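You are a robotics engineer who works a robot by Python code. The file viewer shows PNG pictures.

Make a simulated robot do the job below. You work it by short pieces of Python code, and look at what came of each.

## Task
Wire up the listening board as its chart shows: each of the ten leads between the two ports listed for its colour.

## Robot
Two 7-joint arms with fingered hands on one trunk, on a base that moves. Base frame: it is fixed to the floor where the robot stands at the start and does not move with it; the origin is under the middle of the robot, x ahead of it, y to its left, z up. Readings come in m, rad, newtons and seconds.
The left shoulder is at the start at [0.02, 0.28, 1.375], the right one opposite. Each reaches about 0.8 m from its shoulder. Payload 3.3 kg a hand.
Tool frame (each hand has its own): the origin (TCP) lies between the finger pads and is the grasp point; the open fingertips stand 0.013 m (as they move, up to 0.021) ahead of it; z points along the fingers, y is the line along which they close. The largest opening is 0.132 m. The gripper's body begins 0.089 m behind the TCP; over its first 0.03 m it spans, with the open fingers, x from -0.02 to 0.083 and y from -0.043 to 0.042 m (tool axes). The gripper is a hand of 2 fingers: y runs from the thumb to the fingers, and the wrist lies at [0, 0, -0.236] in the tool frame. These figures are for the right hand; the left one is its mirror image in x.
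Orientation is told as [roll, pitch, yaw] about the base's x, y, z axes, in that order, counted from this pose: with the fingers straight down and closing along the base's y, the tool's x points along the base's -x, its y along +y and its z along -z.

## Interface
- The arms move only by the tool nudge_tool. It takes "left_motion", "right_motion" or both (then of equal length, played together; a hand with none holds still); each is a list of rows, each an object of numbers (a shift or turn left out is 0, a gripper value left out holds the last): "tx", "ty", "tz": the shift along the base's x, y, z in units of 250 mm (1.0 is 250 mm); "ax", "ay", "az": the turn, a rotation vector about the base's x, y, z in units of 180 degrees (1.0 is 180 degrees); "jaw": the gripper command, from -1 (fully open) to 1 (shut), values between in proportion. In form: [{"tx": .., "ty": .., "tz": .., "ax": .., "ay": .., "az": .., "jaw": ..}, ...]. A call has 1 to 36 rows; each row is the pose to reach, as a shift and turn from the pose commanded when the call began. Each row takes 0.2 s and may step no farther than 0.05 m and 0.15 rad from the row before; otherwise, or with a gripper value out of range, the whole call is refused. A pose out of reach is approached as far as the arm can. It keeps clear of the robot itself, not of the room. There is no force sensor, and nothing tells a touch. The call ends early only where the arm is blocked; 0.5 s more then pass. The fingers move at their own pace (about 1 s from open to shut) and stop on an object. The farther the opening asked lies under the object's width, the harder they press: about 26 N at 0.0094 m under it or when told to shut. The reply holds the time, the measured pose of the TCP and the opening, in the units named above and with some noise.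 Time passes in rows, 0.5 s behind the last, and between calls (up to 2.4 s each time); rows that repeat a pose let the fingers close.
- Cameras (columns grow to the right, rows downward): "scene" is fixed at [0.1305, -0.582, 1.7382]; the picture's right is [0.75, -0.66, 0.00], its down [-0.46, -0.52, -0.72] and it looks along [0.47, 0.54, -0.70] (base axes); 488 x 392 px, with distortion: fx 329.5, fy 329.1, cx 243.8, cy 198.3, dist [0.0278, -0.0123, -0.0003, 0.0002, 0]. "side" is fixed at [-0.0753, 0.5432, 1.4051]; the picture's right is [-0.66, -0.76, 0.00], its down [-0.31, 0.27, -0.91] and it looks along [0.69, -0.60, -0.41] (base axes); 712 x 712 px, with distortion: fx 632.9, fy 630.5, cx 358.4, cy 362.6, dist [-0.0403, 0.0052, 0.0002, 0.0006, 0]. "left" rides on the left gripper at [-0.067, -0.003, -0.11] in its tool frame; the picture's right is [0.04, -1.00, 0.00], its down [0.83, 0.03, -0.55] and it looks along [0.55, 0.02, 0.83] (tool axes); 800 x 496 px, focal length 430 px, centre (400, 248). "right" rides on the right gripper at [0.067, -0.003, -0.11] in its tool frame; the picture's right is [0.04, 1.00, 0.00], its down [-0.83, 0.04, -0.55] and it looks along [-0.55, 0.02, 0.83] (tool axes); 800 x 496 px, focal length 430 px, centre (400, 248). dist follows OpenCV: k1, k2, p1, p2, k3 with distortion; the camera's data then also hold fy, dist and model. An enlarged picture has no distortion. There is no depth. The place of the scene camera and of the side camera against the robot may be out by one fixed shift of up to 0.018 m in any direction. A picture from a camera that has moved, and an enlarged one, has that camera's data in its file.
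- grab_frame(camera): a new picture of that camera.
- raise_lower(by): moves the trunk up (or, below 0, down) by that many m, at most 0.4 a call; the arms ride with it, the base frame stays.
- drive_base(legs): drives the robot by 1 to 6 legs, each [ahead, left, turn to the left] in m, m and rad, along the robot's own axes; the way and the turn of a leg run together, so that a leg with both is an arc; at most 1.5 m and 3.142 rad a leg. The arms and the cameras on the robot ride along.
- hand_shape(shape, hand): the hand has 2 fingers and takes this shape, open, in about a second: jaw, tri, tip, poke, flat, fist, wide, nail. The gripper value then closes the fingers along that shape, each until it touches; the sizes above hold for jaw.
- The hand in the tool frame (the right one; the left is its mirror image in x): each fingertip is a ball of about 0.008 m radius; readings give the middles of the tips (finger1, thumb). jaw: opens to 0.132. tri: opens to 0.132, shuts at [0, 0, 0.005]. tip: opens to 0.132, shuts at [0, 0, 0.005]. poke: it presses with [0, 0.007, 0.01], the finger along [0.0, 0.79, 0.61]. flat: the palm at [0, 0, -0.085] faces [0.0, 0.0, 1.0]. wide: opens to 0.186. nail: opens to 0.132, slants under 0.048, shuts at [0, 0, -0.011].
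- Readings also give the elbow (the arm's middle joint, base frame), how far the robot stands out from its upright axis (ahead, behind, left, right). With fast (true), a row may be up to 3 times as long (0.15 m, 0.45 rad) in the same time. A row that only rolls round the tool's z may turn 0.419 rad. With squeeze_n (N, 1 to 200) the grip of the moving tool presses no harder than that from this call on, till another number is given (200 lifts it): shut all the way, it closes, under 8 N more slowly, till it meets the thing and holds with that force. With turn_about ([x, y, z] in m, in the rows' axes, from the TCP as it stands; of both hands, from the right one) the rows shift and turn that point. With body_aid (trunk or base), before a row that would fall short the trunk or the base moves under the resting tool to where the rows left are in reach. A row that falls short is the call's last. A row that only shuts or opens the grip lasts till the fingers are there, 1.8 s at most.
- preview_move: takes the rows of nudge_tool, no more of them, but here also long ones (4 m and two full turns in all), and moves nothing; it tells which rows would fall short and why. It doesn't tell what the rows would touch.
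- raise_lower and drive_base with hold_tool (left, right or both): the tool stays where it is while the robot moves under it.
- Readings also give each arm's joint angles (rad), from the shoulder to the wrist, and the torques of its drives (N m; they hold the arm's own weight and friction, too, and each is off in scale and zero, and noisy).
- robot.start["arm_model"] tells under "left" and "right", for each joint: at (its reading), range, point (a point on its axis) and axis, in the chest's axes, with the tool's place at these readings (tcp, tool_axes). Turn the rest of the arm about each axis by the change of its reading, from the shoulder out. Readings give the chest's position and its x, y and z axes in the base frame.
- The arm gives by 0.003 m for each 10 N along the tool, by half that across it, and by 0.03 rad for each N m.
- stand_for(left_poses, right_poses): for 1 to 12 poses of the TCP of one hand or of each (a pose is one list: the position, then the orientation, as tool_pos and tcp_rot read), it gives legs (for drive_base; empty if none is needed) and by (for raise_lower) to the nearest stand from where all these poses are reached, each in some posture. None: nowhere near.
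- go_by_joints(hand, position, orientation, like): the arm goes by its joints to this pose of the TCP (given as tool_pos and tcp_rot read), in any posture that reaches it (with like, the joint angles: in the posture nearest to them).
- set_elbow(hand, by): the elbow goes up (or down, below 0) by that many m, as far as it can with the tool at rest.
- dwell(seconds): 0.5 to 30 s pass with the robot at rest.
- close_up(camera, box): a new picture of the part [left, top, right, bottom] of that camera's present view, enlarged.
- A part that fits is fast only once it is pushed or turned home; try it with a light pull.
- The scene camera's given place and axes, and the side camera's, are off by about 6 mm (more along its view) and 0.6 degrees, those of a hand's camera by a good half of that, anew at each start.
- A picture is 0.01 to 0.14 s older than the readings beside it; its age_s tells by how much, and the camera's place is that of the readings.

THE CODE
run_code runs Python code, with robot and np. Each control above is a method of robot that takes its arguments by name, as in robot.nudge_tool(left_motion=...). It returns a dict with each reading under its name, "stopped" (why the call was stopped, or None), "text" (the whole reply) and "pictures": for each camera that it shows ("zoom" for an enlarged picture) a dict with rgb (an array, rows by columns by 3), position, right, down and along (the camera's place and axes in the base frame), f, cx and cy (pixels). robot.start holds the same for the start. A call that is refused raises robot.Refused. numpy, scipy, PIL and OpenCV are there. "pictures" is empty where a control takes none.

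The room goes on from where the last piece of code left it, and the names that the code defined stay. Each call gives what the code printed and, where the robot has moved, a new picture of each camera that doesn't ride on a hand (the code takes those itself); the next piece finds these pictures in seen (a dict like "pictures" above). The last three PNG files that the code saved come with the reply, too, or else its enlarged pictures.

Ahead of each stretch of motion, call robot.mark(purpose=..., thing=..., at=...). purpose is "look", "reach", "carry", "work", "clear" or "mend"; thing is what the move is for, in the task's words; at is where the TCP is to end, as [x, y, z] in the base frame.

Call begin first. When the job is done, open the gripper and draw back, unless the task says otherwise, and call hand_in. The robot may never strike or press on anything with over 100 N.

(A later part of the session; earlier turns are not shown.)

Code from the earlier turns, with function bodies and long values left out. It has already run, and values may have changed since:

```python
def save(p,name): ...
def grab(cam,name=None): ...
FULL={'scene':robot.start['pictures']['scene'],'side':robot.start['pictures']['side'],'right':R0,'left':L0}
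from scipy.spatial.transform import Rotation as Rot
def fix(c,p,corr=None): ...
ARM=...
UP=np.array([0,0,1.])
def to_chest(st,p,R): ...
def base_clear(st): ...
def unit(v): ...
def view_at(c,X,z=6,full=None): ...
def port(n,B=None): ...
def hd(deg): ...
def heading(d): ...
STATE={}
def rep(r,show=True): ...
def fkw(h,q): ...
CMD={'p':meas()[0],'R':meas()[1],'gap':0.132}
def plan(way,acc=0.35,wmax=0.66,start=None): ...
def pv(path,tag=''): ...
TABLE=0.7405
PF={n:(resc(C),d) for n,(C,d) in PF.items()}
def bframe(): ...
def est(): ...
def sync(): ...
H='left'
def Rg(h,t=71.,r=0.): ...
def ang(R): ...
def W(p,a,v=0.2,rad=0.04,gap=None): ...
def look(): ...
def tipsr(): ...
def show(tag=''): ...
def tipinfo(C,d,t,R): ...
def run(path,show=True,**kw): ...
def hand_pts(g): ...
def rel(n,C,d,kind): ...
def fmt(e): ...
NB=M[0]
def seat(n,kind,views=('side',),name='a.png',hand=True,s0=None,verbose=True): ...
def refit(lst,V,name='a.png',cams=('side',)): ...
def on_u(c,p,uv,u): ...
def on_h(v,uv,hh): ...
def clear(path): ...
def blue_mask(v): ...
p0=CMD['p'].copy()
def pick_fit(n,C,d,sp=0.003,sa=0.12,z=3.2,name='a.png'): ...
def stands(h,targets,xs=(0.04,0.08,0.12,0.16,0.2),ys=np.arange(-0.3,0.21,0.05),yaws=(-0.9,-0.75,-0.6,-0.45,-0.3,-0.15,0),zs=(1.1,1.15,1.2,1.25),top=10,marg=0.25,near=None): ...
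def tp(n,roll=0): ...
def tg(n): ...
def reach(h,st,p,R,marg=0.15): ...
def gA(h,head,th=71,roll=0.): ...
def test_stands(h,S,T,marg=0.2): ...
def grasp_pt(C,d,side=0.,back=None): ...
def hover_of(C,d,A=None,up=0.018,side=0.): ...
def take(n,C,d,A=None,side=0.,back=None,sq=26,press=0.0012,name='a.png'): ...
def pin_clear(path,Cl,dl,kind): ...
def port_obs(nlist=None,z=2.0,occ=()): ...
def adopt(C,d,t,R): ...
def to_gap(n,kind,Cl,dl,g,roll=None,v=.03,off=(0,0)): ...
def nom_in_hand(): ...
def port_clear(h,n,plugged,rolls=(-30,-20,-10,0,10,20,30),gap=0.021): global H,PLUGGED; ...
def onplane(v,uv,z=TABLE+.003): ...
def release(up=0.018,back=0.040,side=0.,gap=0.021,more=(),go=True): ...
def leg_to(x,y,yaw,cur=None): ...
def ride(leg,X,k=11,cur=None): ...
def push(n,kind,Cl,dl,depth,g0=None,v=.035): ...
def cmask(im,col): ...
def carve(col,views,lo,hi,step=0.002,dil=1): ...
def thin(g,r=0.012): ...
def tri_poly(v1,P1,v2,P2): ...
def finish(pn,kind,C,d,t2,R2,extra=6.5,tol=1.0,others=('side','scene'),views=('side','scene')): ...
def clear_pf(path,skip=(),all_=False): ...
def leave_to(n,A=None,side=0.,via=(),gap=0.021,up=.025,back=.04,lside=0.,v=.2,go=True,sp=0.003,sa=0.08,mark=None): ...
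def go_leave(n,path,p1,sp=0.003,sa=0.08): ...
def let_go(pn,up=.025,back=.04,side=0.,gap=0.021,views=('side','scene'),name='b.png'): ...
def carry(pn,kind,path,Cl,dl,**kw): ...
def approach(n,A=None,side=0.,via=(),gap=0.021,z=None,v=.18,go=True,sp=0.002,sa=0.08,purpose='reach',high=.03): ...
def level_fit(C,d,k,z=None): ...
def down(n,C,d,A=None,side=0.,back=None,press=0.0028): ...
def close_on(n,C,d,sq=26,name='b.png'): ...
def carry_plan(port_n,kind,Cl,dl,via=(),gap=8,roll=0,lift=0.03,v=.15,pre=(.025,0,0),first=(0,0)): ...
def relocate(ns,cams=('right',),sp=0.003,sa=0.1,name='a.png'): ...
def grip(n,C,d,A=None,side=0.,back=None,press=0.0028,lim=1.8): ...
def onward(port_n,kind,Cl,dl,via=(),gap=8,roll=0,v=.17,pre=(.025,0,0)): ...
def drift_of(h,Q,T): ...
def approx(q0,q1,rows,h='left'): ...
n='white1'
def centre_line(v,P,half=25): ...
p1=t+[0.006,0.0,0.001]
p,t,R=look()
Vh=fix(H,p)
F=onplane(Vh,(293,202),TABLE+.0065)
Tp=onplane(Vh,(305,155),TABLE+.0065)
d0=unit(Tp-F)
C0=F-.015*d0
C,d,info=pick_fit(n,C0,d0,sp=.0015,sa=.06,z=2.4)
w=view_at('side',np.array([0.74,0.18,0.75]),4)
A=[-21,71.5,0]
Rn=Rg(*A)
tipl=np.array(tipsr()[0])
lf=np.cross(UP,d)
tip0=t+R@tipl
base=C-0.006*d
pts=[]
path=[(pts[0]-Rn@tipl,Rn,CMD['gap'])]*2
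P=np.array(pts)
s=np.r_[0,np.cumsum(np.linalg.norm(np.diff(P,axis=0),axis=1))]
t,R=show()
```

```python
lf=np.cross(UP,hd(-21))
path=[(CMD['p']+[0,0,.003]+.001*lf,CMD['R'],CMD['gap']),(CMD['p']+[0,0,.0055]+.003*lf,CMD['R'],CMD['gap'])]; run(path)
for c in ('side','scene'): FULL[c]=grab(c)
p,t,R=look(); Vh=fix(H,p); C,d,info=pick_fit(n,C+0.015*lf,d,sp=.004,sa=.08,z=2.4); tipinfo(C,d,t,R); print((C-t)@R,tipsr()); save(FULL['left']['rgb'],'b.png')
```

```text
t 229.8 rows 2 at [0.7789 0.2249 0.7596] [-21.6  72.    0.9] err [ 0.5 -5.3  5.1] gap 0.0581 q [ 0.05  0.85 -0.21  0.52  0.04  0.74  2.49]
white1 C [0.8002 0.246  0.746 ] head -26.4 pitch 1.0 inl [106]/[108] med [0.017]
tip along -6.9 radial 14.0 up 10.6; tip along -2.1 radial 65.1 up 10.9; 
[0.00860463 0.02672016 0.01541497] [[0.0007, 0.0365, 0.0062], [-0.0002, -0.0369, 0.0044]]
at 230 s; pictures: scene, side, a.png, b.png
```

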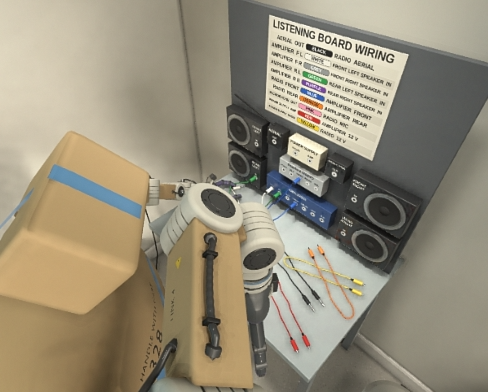

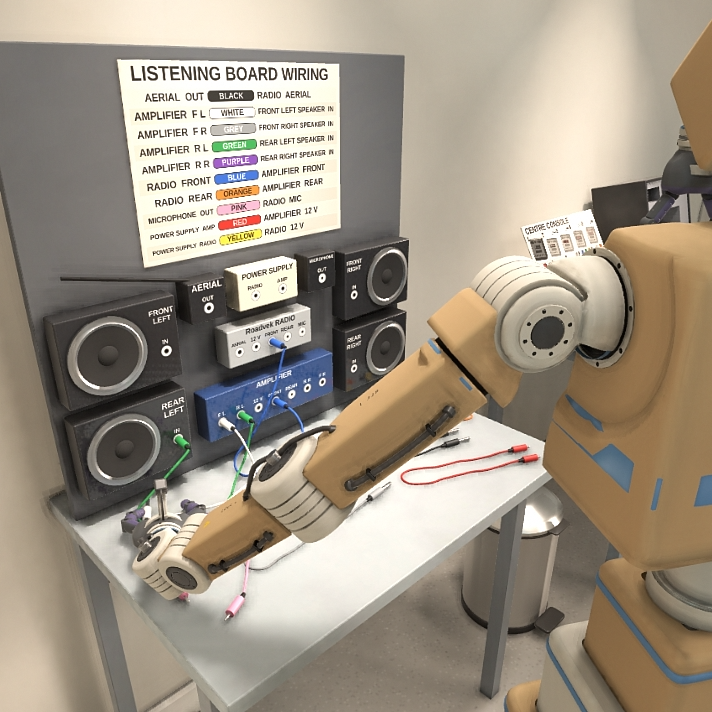

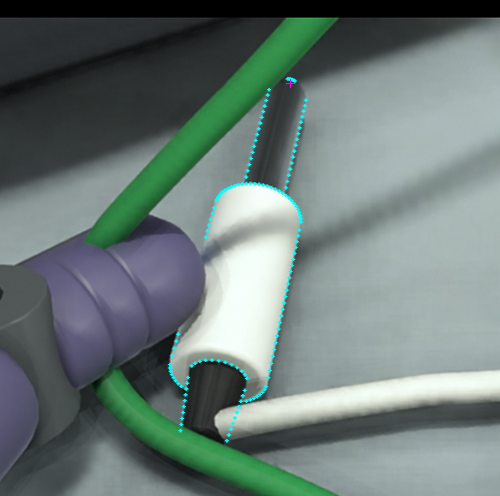

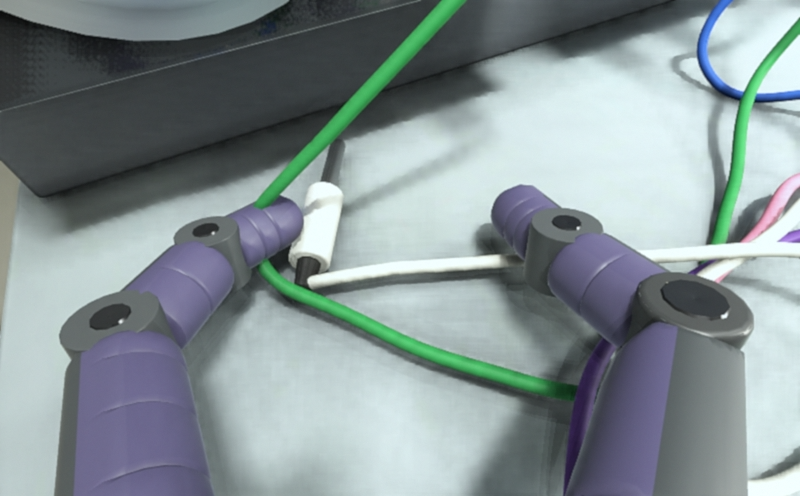

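```python
p0=CMD['p'].copy(); path=[(p0+lf*.012*s+UP*dz,CMD['R'],CMD['gap']) for s,dz in ((.25,.001),(.5,.001),(.75,0),(1,-.002))]; assert pv(path); run(path)
for c in ('side','scene'): FULL[c]=grab(c)
p,t,R=look(); Vh=fix(H,p); C,d,info=pick_fit(n,C+0.004*lf,d,sp=.004,sa=.08,z=2.4); tipinfo(C,d,t,R); print((C-t)@R,tipsr()); save(FULL['left']['rgb'],'b.png')
```

```text
4 left hand would fall short: row 4 (row 4: the arm is stretched; short by 0.004 m and 0.0 rad; the last pose is in reach with the trunk moved by -0.1 m; with body_aid the robot looks for a place from which the rows are in reach)
Traceback (most recent call last):
  File "code173", line 1, in <module>
    p0=CMD['p'].copy(); path=[(p0+lf*.012*s+UP*dz,CMD['R'],CMD['gap']) for s,dz in ((.25,.001),(.5,.001),(.75,0),(1,-.002))]; assert pv(path); run(path)
                                                                                                                                     ~~^^^^^^
AssertionError
at 230 s; pictures: scene, side
```

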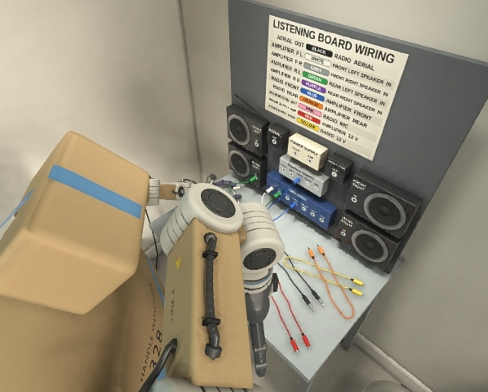

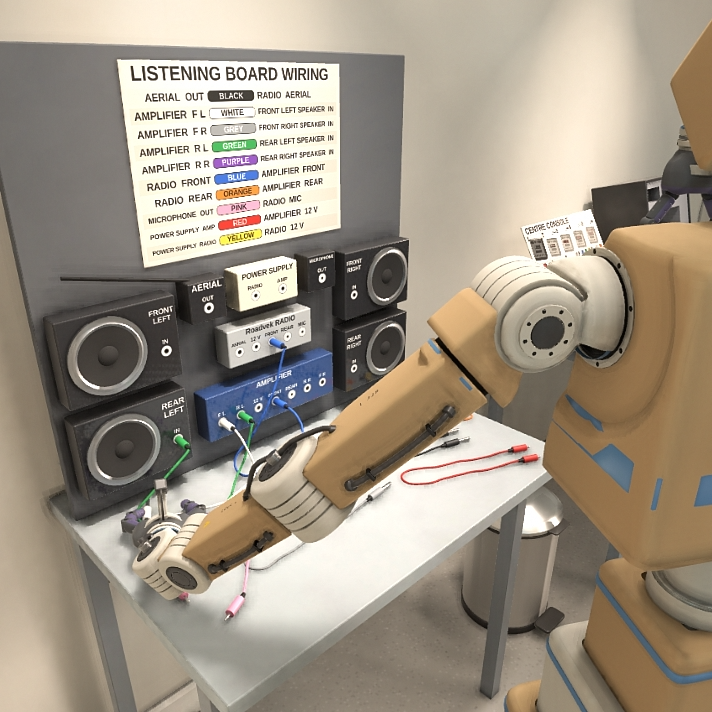

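```python
tipc=np.array([0,.039,.0055]); X=CMD['p']+CMD['R']@tipc+[0,0,.002]-.002*lf; path=[]
for hh,g in ((-20,.058),(-18.5,.064),(-17,.070),(-16,.076),(-16,.076)):
    Rn=Rg(hh,71.5,0); path.append((X-Rn@tipc,Rn,g))
assert pv(path); run(path)
for c in ('side','scene'): FULL[c]=grab(c)
p,t,R=look(); Vh=fix(H,p); C,d,info=pick_fit(n,C+0.004*lf,d,sp=.004,sa=.08,z=2.4); tipinfo(C,d,t,R); print((C-t)@R,tipsr()); save(FULL['left']['rgb'],'b.png')
```

```text
5 every row is in reach
t 231.6 rows 5 at [0.7815 0.219  0.7616] [-16.9  72.    1. ] err [ 0.8 -7.8  5.1] gap 0.0749 q [-0.08  0.83 -0.12  0.75  0.11  0.53  2.52]
white1 C [0.8028 0.2469 0.7459] head -26.7 pitch 0.3 inl [66]/[77] med [0.024]
tip along -8.4 radial 19.0 up 15.5; tip along 5.5 radial 80.1 up 14.1; 
[0.0124167  0.03263382 0.01639923] [[-0.0001, 0.0452, 0.0055], [0.0, -0.0457, 0.0039]]
at 232 s; pictures: scene, side, a.png, b.png
```

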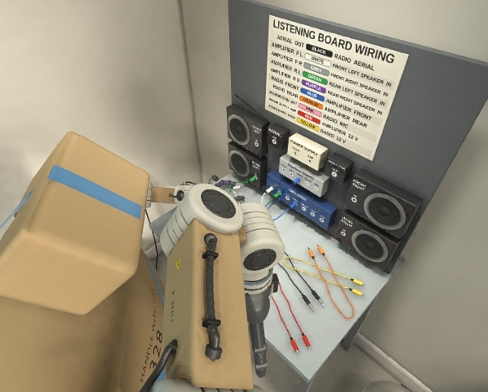

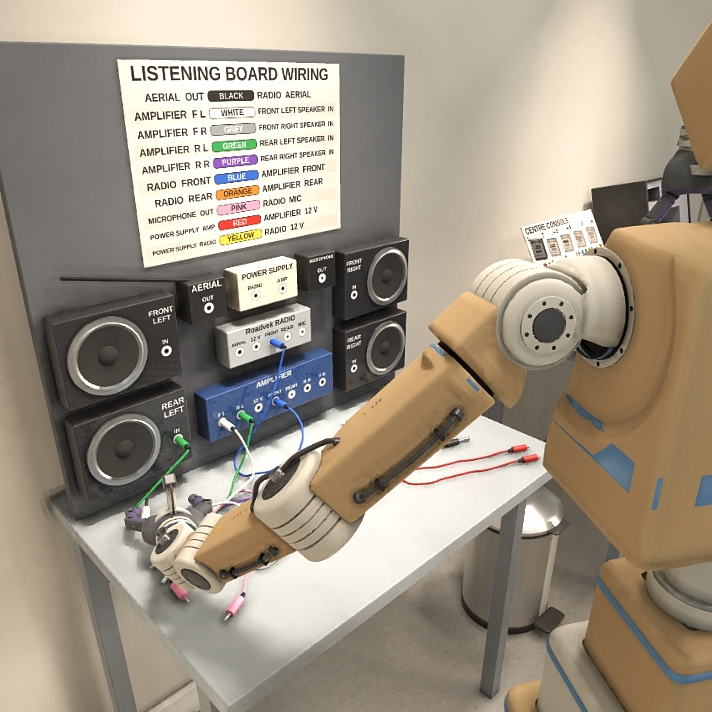

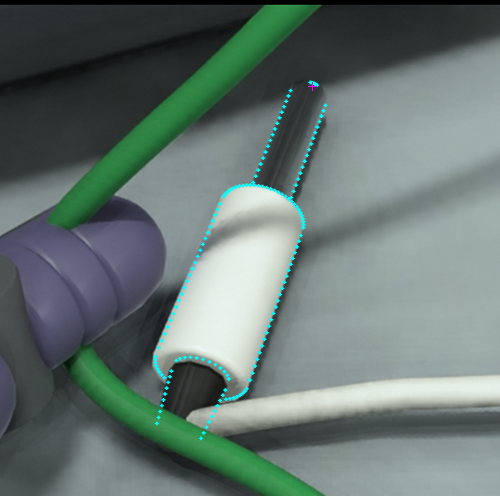

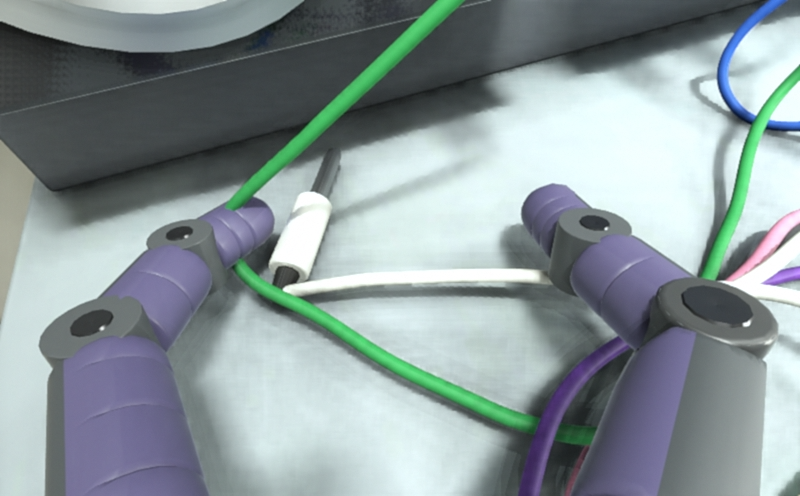

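```python
t,R=est(); p1=t+[0,-.005,.002]; robot.mark(purpose='mend',thing='green strand caught on the finger',at=[float(x) for x in p1])
path=[((CMD['p']+p1)/2,CMD['R'],CMD['gap']),(p1,CMD['R'],CMD['gap'])]; run(path)
for c in ('side','scene'): FULL[c]=grab(c)
p,t,R=look(); print(tipsr()); save(FULL['left']['rgb'],'b.png'); X=t+R@np.array(tipsr()[0]); v=view_at(H,X,4); w=view_at('side',X,10); s=view_at('scene',X,8)
save(np.hstack([v['rgb'][:,150:650],w['rgb'][108:604,100:612]]),'a.png'); seat('S_RL','big',views=('side','scene'),hand=False,name='c.png')
```

```text
t 235.2 rows 2 at [0.7803 0.2116 0.7656] [-16.5  71.6   0.9] err [-1.5 -2.2  1.6] gap 0.0871 q [-0.15  0.84 -0.09  0.88  0.13  0.44  2.53]
[[0.0004, 0.0563, 0.0053], [0.0, -0.0457, 0.0039]]
S_RL stands out by mm [0.1, 0.6]
at 236 s; pictures: scene, side, b.png, a.png, c.png
```

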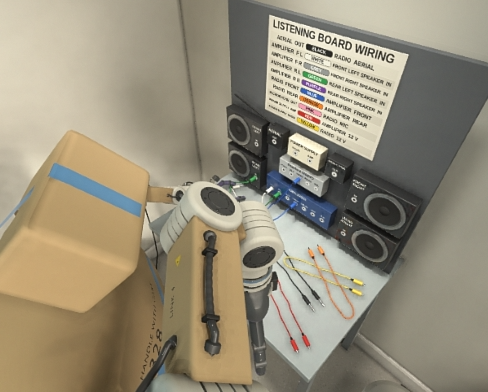

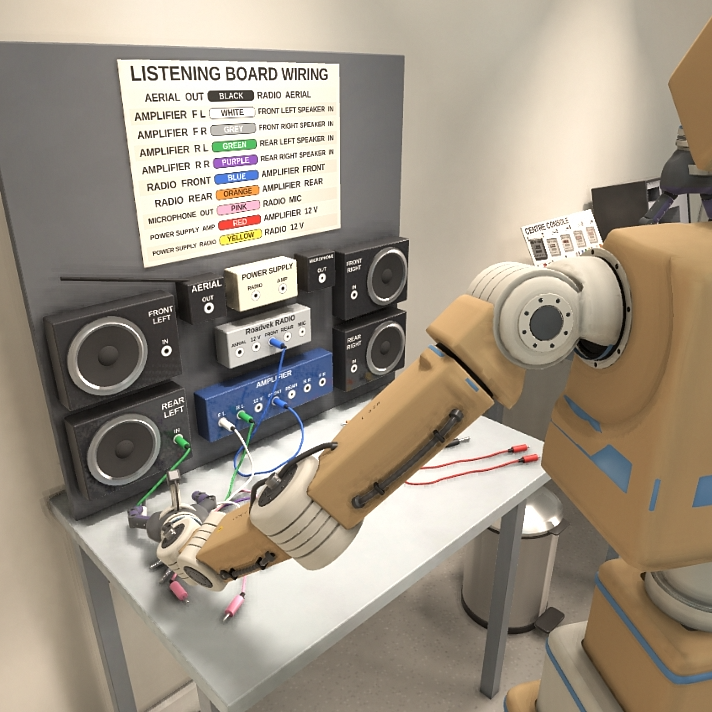

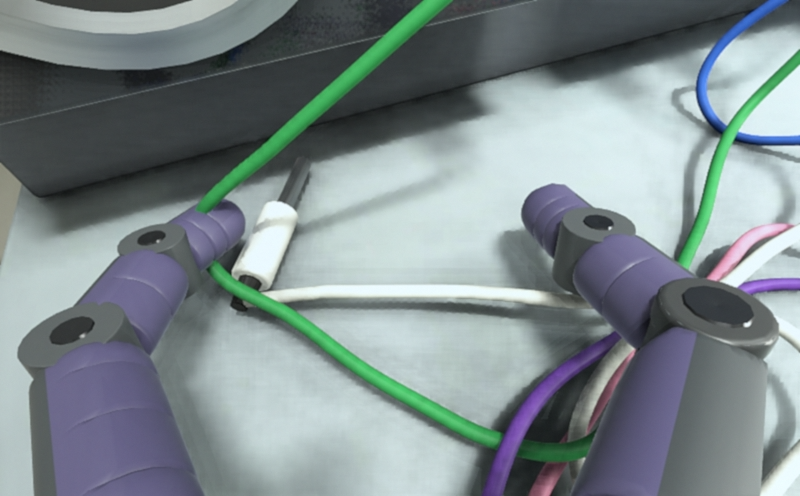

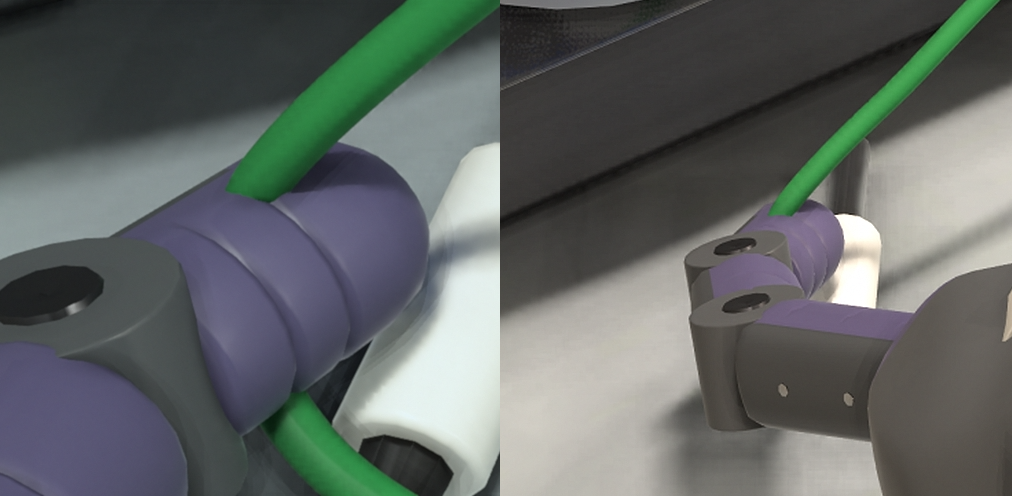

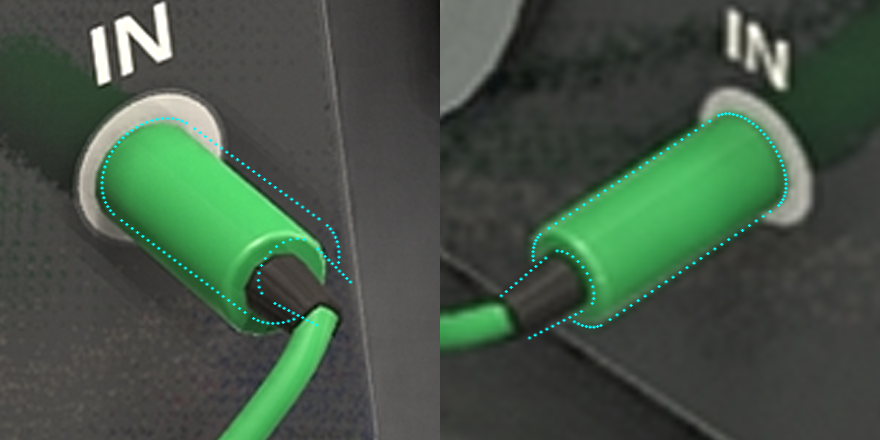

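```python
t,R=sync(); A=[-16,71.5,0]
path=plan([W(t+[-.004,-.02,.022],A,v=.04)]); assert pv(path); run(path)
for c in ('side','scene'): FULL[c]=grab(c)
p,t,R=look(); print(tipsr()); save(FULL['left']['rgb'],'b.png'); X=t+R@np.array(tipsr()[0]); v=view_at(H,X,4); w=view_at('side',X,10)
save(np.hstack([v['rgb'][:,150:650],w['rgb'][108:604,100:612]]),'a.png'); seat('S_RL','big',views=('side','scene'),hand=False,name='c.png'); print(STATE['left_joint torques'])
```

```text
5 every row is in reach
t 237.7 rows 5 at [0.7767 0.1936 0.7846] [-15.6  71.5  -0.4] err [ 0.3  1.5 -2.4] gap 0.0794 q [-0.27  0.9  -0.11  1.1   0.22  0.27  2.64]
[[0.0002, 0.0476, 0.0048], [-0.0005, -0.0474, 0.0034]]
S_RL stands out by mm [-0.3, -0.1]
[1.83, 11.91, 4.94, 1.74, 1.25, 0.4, -0.11]
at 238 s; pictures: scene, side, b.png, a.png, c.png
```

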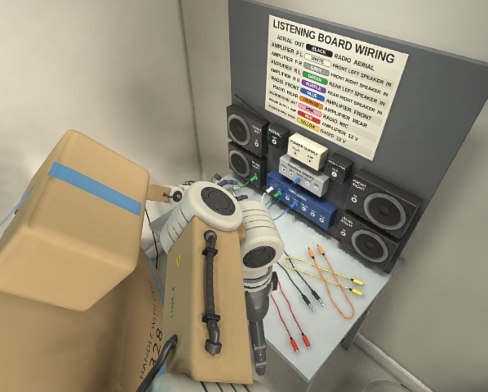

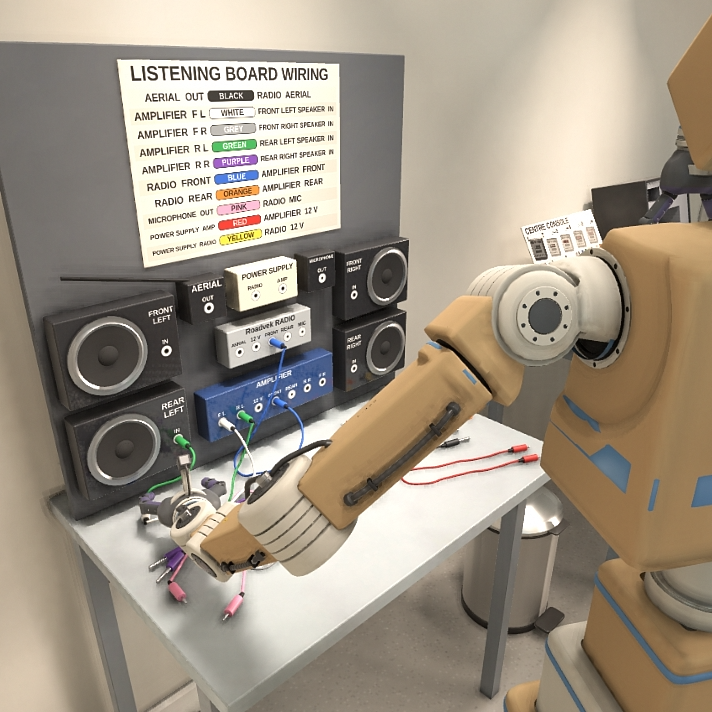

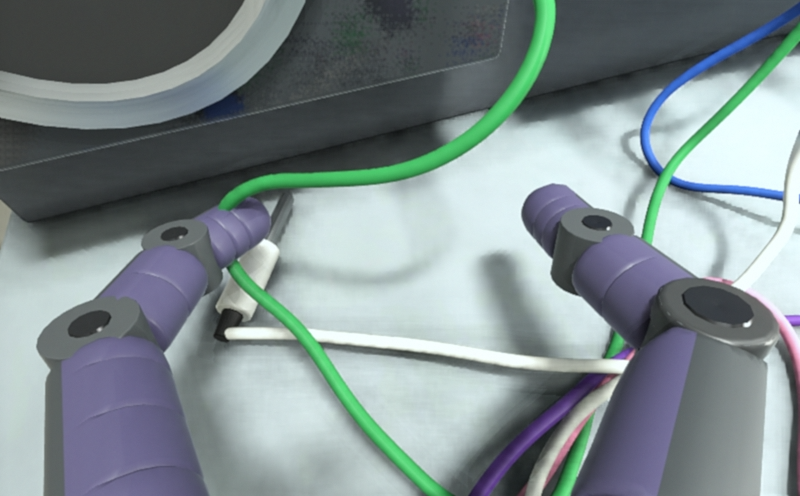

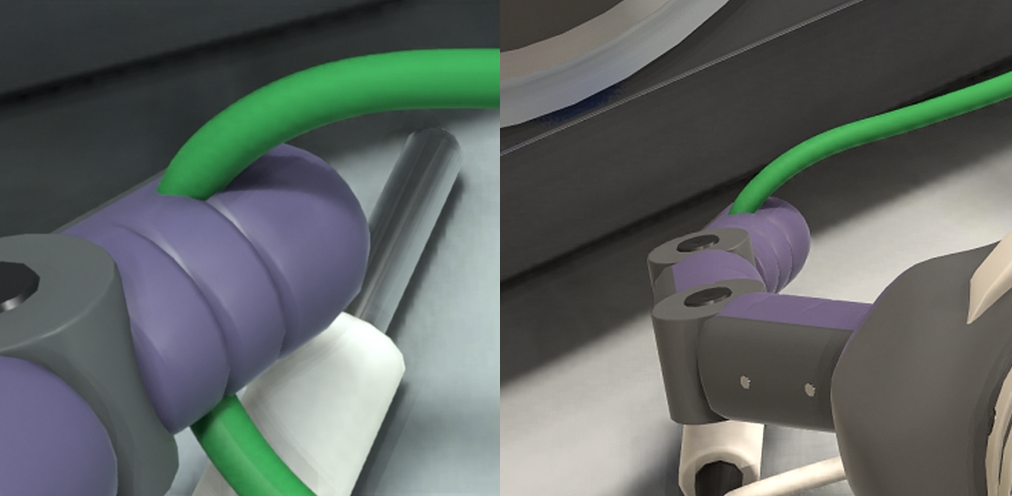

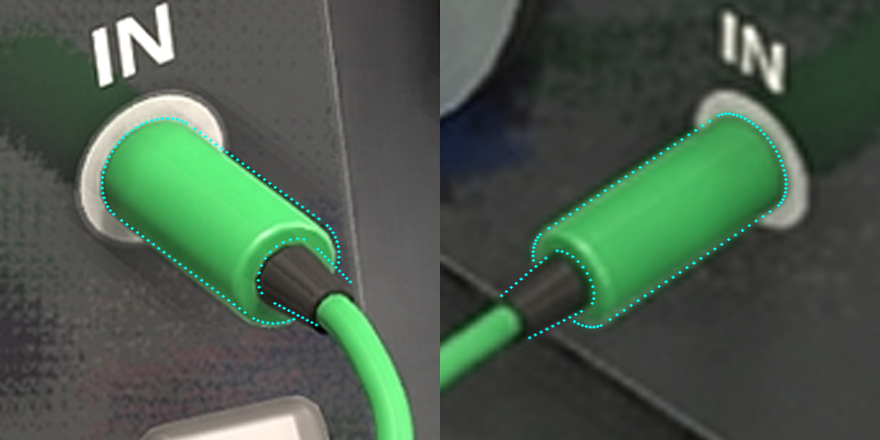

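```python
b,M=bframe(); ANC=port('S_RL')-.040*M[0]; t,R=sync(); g0=CMD['gap']
def tcp_tip(X,A,g): return np.array(X)-Rg(*A)@np.array([0,g/2+.008,.005])
print(ANC,np.linalg.norm(t+R@np.array(tipsr()[0])-ANC))
def roll_A(ro,h=3.5): return ang(Rot.from_rotvec(np.radians(ro)*hd(h)).as_matrix()@Rg(h,71,0))
way=[]
for X,A,g in (([0.735,0.222,0.805],[-12,71,0],.05),([0.72,0.19,0.89],[-5,71,-8],.03),([0.75,0.11,0.925],roll_A(-30),.03),([0.788,0.076,0.928],roll_A(-45),.03)):
    way.append(W(tcp_tip(X,A,g),A,v=.08,rad=.03,gap=g)); print(np.linalg.norm(X-ANC).round(3),np.round(A,1))
path=plan(way); print(clear(path)); print(np.round([np.linalg.norm(p+R@np.array([0,g/2+.008,.005])-ANC) for p,R,g in path],3)); ok=pv(path)
```

```text
[0.79357608 0.15715459 0.84434532] 0.10178061430060083
0.096 [-12  71   0]
0.093 [-5 71 -8]
0.103 [  3.5  71.  -30. ]
0.117 [  3.5  71.  -45. ]
{'board': (33.1, 'F0', 0), 'table': (38.8, 'F0', 0), 'plugs': (54.2, 'T0', 'S_RL', 0)}
[0.097 0.093 0.092 0.09  0.087 0.084 0.082 0.084 0.086 0.088 0.087 0.086 0.086 0.088 0.091 0.095 0.099 0.102 0.105 0.107 0.11  0.114 0.117]
 23 every row is in reach
at 238 s; pictures: scene, side
```

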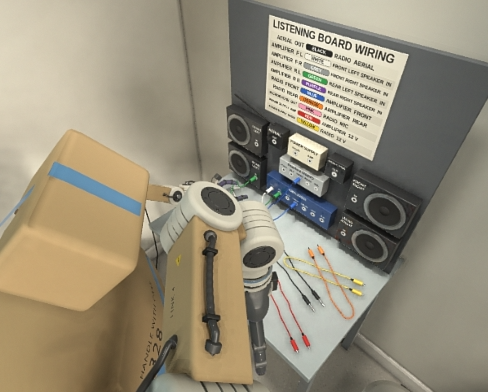

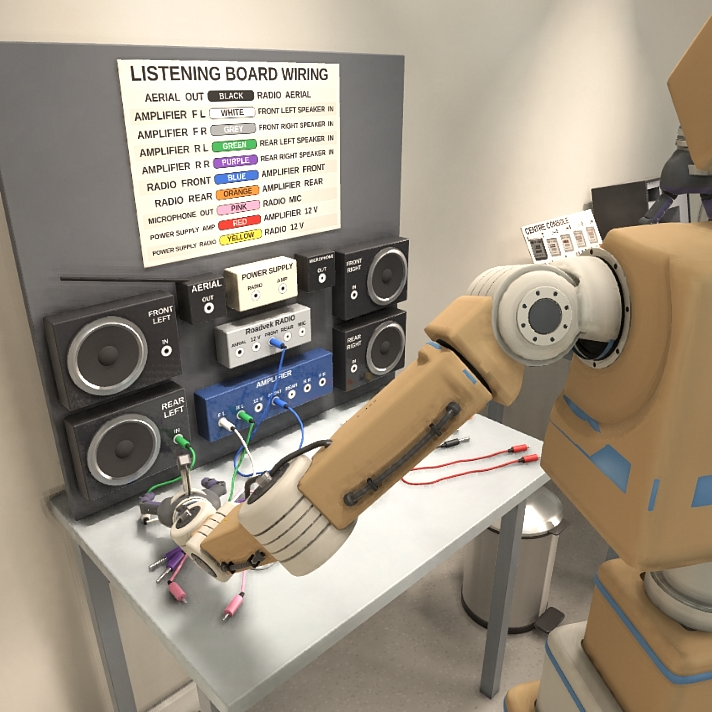

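```python
robot.mark(purpose='mend',thing='free the green strand from the finger',at=[float(x) for x in path[-1][0]]); run(path)
def fcheck(tag=''):
    for c in ('side','scene'): FULL[c]=grab(c)
    p,t,R=look(); X=t+R@np.array(tipsr()[0]); print(tag,'dist',round(np.linalg.norm(X-ANC),4),tipsr(),'tau',STATE['left_joint torques']); save(FULL['left']['rgb'],'b.png'); v=view_at(H,X,4); w=view_at('side',(X+ANC)/2,5)
    save(np.hstack([v['rgb'][:,150:650],w['rgb'][108:604]]),'a.png')
fcheck()
```

```text
t 242.7 rows 23 at [0.7838 0.0619 0.9451] [  3.6  71.  -45.3] err [-0.4  1.3 -0.3] gap 0.0305 q [-0.21  0.53  0.38  1.92 -0.12 -0.51  3.01]
 dist 0.1151 [[0.0002, 0.0233, 0.0058], [0.0006, -0.0231, 0.0054]] tau [3.63, 8.94, 4.55, 5.44, 0.67, 0.69, -0.09]
at 244 s; pictures: scene, side, b.png, a.png
```

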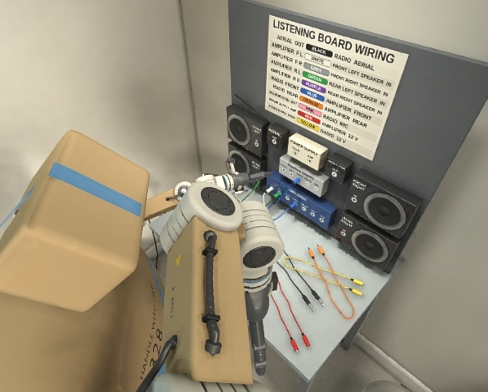

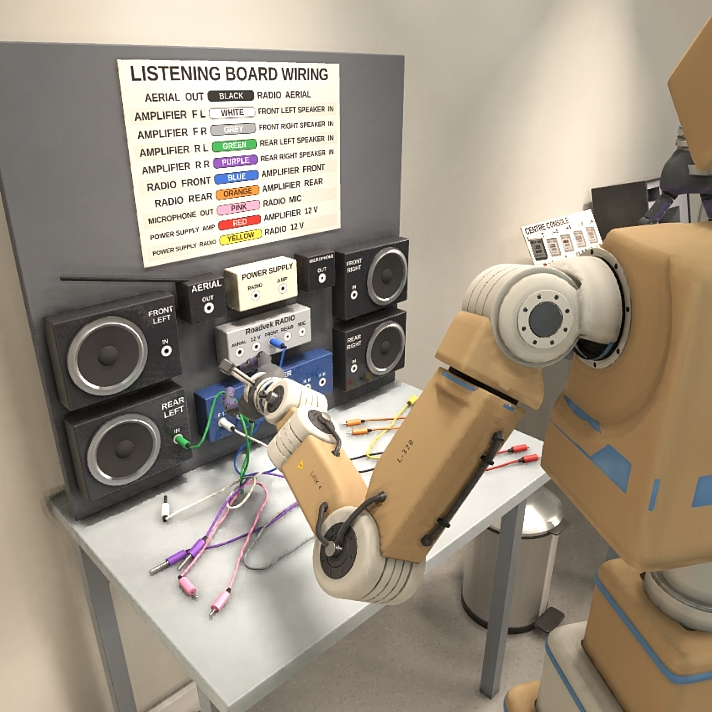

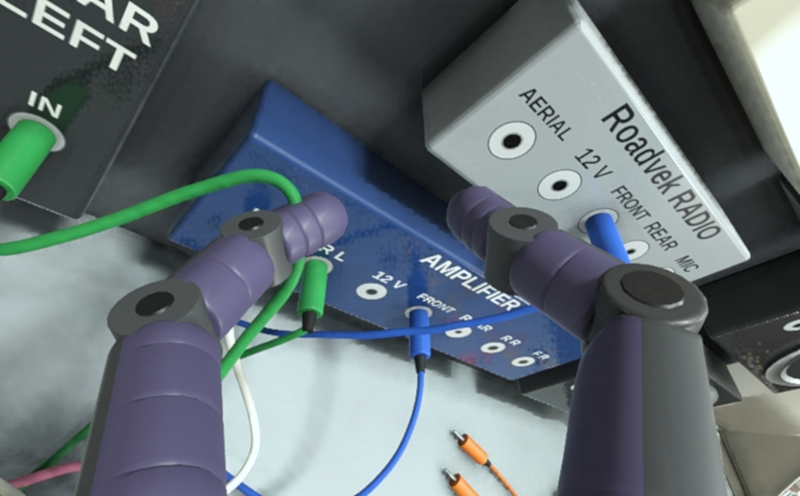

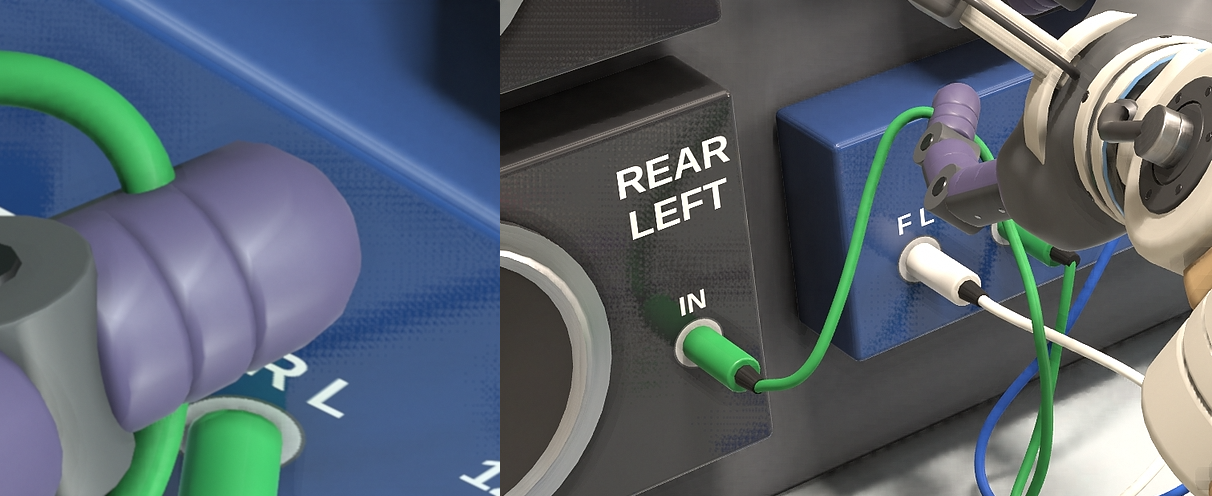

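```python
t,R=sync(); X=t+R@np.array(tipsr()[0]); u=unit(X-ANC+[0.008,0,0]); tau0=np.array(STATE['left_joint torques'])
def force():
    x,T,P,A=fkw(H,STATE[H+'_joint angles']); J=np.cross(A,x-P); return np.linalg.lstsq(J,np.array(STATE[H+'_joint torques'])-tau0,rcond=None)[0].round(1)
def pull(mm,v=.015):
    path=plan([W(CMD['p']+u*mm/1000,ang(CMD['R']),v=v)]); run(path); print('force by the arm',force()); fcheck()
pull(17)
```

```text
t 248.1 rows 6 at [0.7856 0.0497 0.9576] [  3.7  70.9 -45.4] err [ 1.2 -0.7  0.2] gap 0.0291 q [-0.1   0.37  0.5   1.96 -0.28 -0.59  2.89]
force by the arm [ 3.1 -2.7 -2.1]
 dist 0.1347 [[-0.0007, 0.0218, 0.0054], [0.0006, -0.0231, 0.0054]] tau [3.88, 7.59, 3.19, 4.82, 0.58, 0.67, -0.1]
at 249 s; pictures: scene, side, b.png, a.png
```

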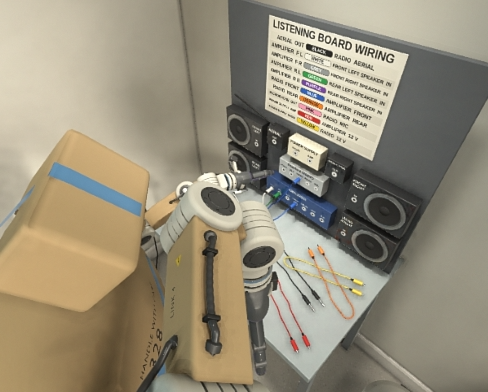

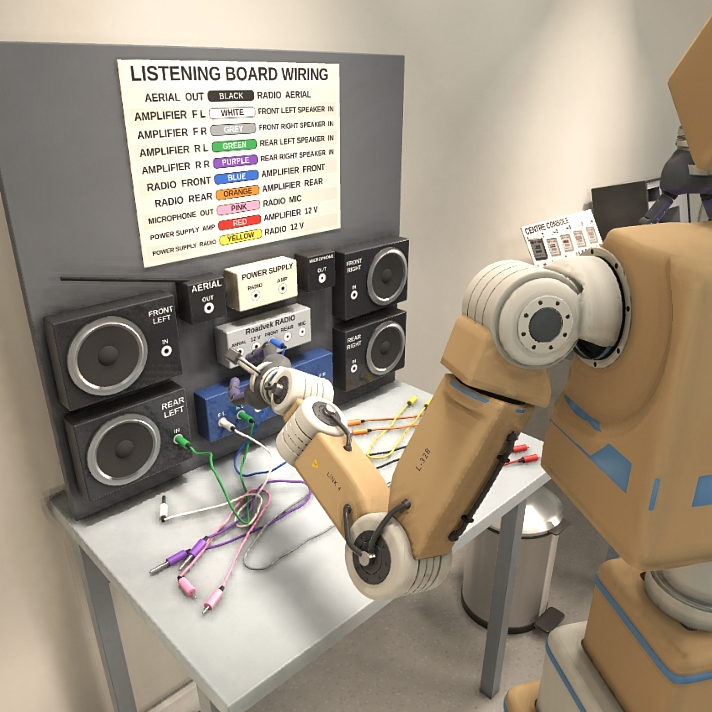

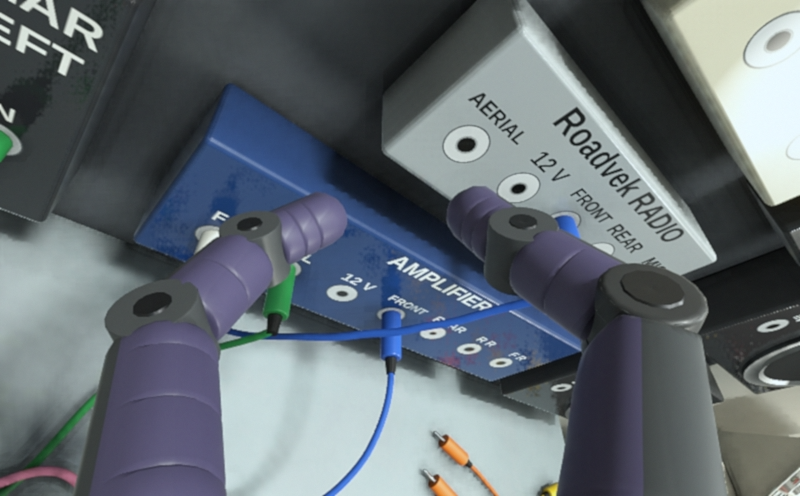

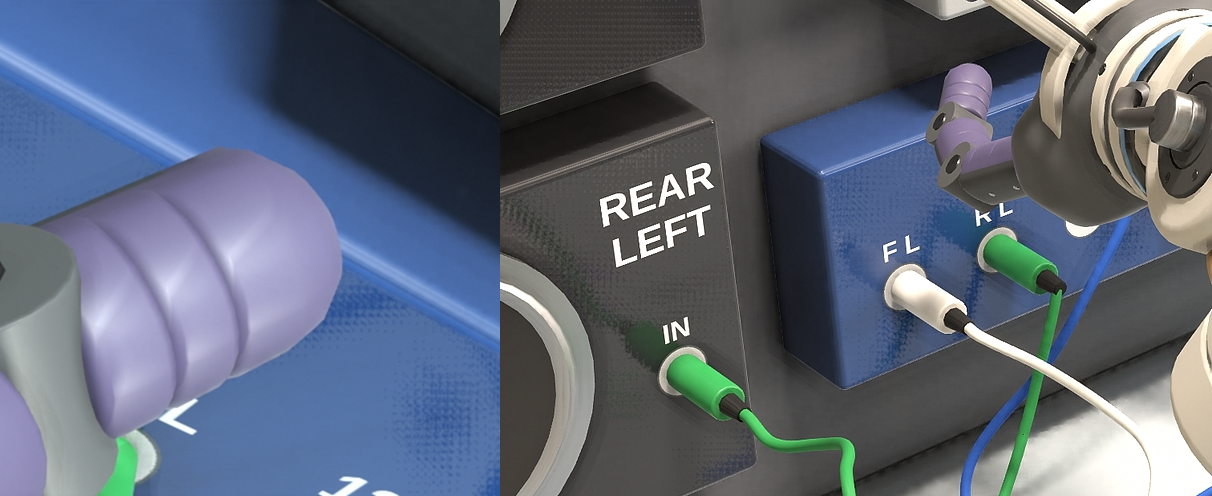

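```python
for m in ('S_RL','A_RL','A_FL'): seat(m,'big',views=('side','scene'),hand=False,name=None)
V=view_at('side',np.array([0.67,0.17,0.76]),3.2); save(V['rgb'],'a.png')
```

```text
S_RL stands out by mm [-0.2, None]
A_RL stands out by mm [-0.3, -0.2]
A_FL stands out by mm [-0.1, -0.1]
at 249 s; pictures: a.png
```

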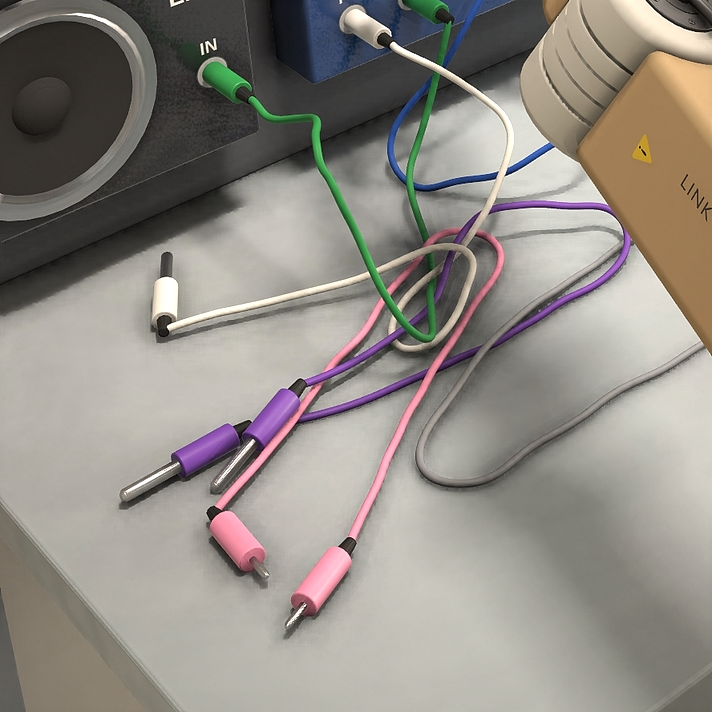

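```python
refit([('white1',(165,300),(166,255)),('purple2',(205,450),(122,497)),('pink1',(238,541),(266,577)),('pink2',(320,582),(288,627)),('purple1',(272,418),(215,489))],V)
T=tg('white1')+tp('S_FL'); stands('left',T,zs=(1.15,1.2),yaws=(-0.5,-0.35,-0.2),marg=0.3,top=6)
def dist_w(h,st,p,R):
    pc,Rc=to_chest(np.array(st,float),p,R); return np.linalg.norm(pc-0.236*Rc[:,:,2]-ARM[h]['pt'][1],axis=1).round(3)
S=[STATE['robot x, y, heading']+[1.2],[0.10,-0.10,-0.5,1.2],[0.12,-0.10,-0.4,1.2],[0.10,-0.08,-0.35,1.2],[0.10,-0.05,-0.3,1.2]]
print(dist_w('left',S,PF['white1'][0],Rg(heading(PF['white1'][1]))),dist_w('left',S,port('S_FL')-.06*NB,Rg(3.5))); test_stands('left',S,T,.3)
```

```text
white1 C [0.7888 0.2208 0.7459] head -26.3 pitch 0.6 inl [109]/[125] med [0.032] off face 0.041
purple2 C [0.6701 0.2553 0.7459] head 95.2 pitch 0.2 inl [109]/[115] med [0.02] off face 0.157
pink1 C [0.6055 0.2712 0.7459] head -179.8 pitch 0.3 inl [85]/[101] med [0.048] off face 0.221
pink2 C [0.5591 0.2539 0.7459] head 119.6 pitch 0.2 inl [100]/[101] med [0.029] off face 0.268
purple1 C [0.6698 0.2199 0.7459] head 120.9 pitch -0.1 inl [75]/[104] med [0.05] off face 0.16
[ 0.12 -0.15 -0.35  1.2 ] 0.07 []
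[ 0.08 -0.15 -0.5   1.15] 0.08 []
[ 0.12 -0.2  -0.35  1.15] 0.08 []
[ 0.12 -0.15 -0.35  1.15] 0.09 []
[ 0.08 -0.15 -0.35  1.15] 0.09 []
[ 0.08 -0.1  -0.5   1.2 ] 0.1 []
all reached: 72 centre [ 0.09  0.   -0.35  1.17]
[0.578 0.54  0.539 0.553 0.554] [0.336 0.324 0.328 0.361 0.378]
[ 0.1038 -0.1968 -0.501   1.2   ] ['white1']
[ 0.1 -0.1 -0.5  1.2] ['S_FL-']
[ 0.12 -0.1  -0.4   1.2 ] []
[ 0.1  -0.08 -0.35  1.2 ] []
[ 0.1  -0.05 -0.3   1.2 ] []
at 249 s; pictures: a.png
```

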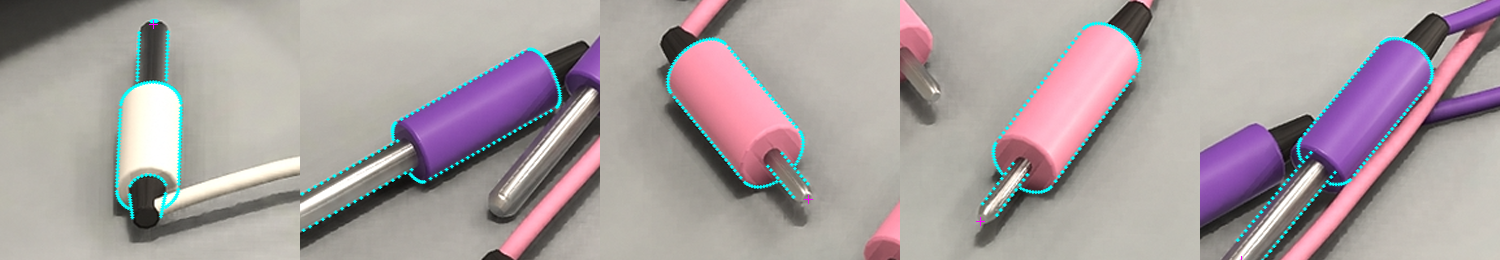

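```python
t,R=sync(); path=plan([W([0.745,0.06,0.935],[-27,71,0],v=.15,gap=.024)]); print(clear(path)); assert pv(path)
robot.mark(purpose='mend',thing='white plug that slipped out',at=[0.778,0.226,0.749]); run(path)
leg=leg_to(0.12,-0.09,-0.43); tr,S=ride(leg,[CMD['p']],6); print(tr[:,0].round(3),base_clear(S).round(3))
rep(robot.drive_base(legs=[leg])); print(STATE['robot x, y, heading']); t,R=sync(); print(t,ang(R))
for c in ('side','scene'): FULL[c]=grab(c)
save(FULL['left']['rgb'],'a.png')
```

```text
{'board': (43.0, 'T0', 0), 'table': (183.0, 'F1', 0), 'plugs': (73.9, 'T0', 'R_FRONT', 0)}
 12 every row is in reach
t 251.3 rows 12 at [0.7435 0.0607 0.9357] [-27.2  70.6   0.2] err [-1.5  0.7  0.7] gap 0.0245 q [-0.39  0.69  0.61  1.92 -0.56 -0.26  2.44]
[[0.745 0.06  0.935]
 [0.745 0.09  0.935]
 [0.745 0.121 0.935]
 [0.744 0.151 0.935]
 [0.743 0.181 0.935]
 [0.741 0.212 0.935]] [0.173 0.18  0.186 0.187 0.183 0.18 ]
t 253.2 stop None L [0.7422, 0.2101, 0.9347] [0.005, -1.231, -0.41] gap 0.0244 q [-0.391, 0.688, 0.607, 1.916, -0.557, -0.255, 2.447]
[0.1148, -0.0894, -0.438]
[0.74136252 0.20940888 0.9346812 ] [-23.30648103  70.55931697   0.05575387]
at 253 s; pictures: scene, side, a.png
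```

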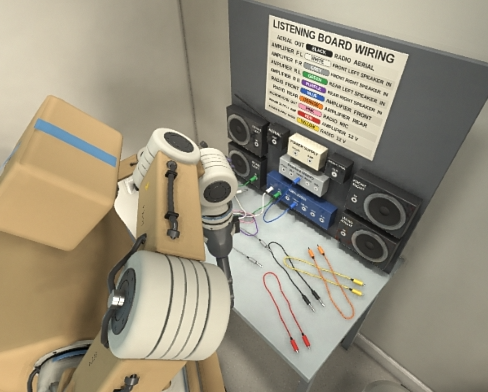

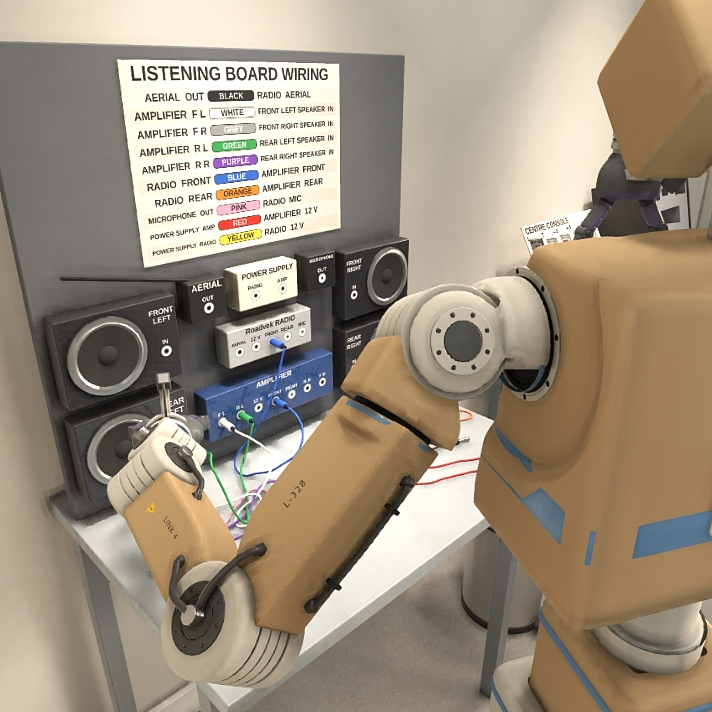

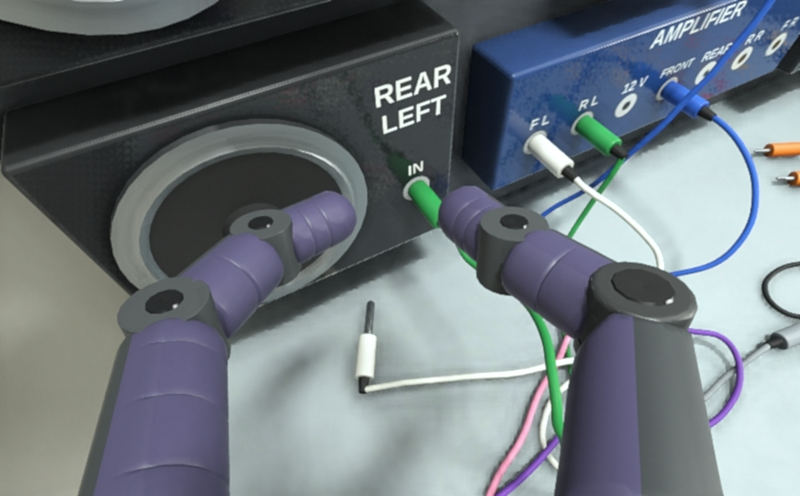

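```python
n='white1'; C,d=approach(n,A=[heading(PF[n][1]),71.5,0],gap=.028,purpose='mend',sp=.003,high=.05); save(FULL['left']['rgb'],'b.png')
```

```text
{'board': (30.0, 'F0', 6), 'table': (18.3, 'T0', 7), 'plugs': (45.9, 'T0', 'S_RL', 3)} [(9.5, 'palm', 'purple2', 8), (17.3, 'palm', 'purple1', 8)]
 9 every row is in reach
t 255.3 rows 8 at [0.7738 0.2287 0.7692] [-25.9  71.5  -0. ] err [-1.1  0.3  1.8] gap 0.0272 q [-0.06  0.62  0.27  1.06 -0.44  0.29  1.99]
white1 C [0.7889 0.2207 0.746 ] head -26.2 pitch 1.1 inl [82]/[108] med [0.053]
 pic [0.7743 0.2285 0.77  ] [-26.1  71.6  -0. ] err [-0.6  0.1  2.6] tips [[22.0, 6.5], [-22.5, 4.5]]
at 255 s; pictures: scene, side, a.png, b.png
```

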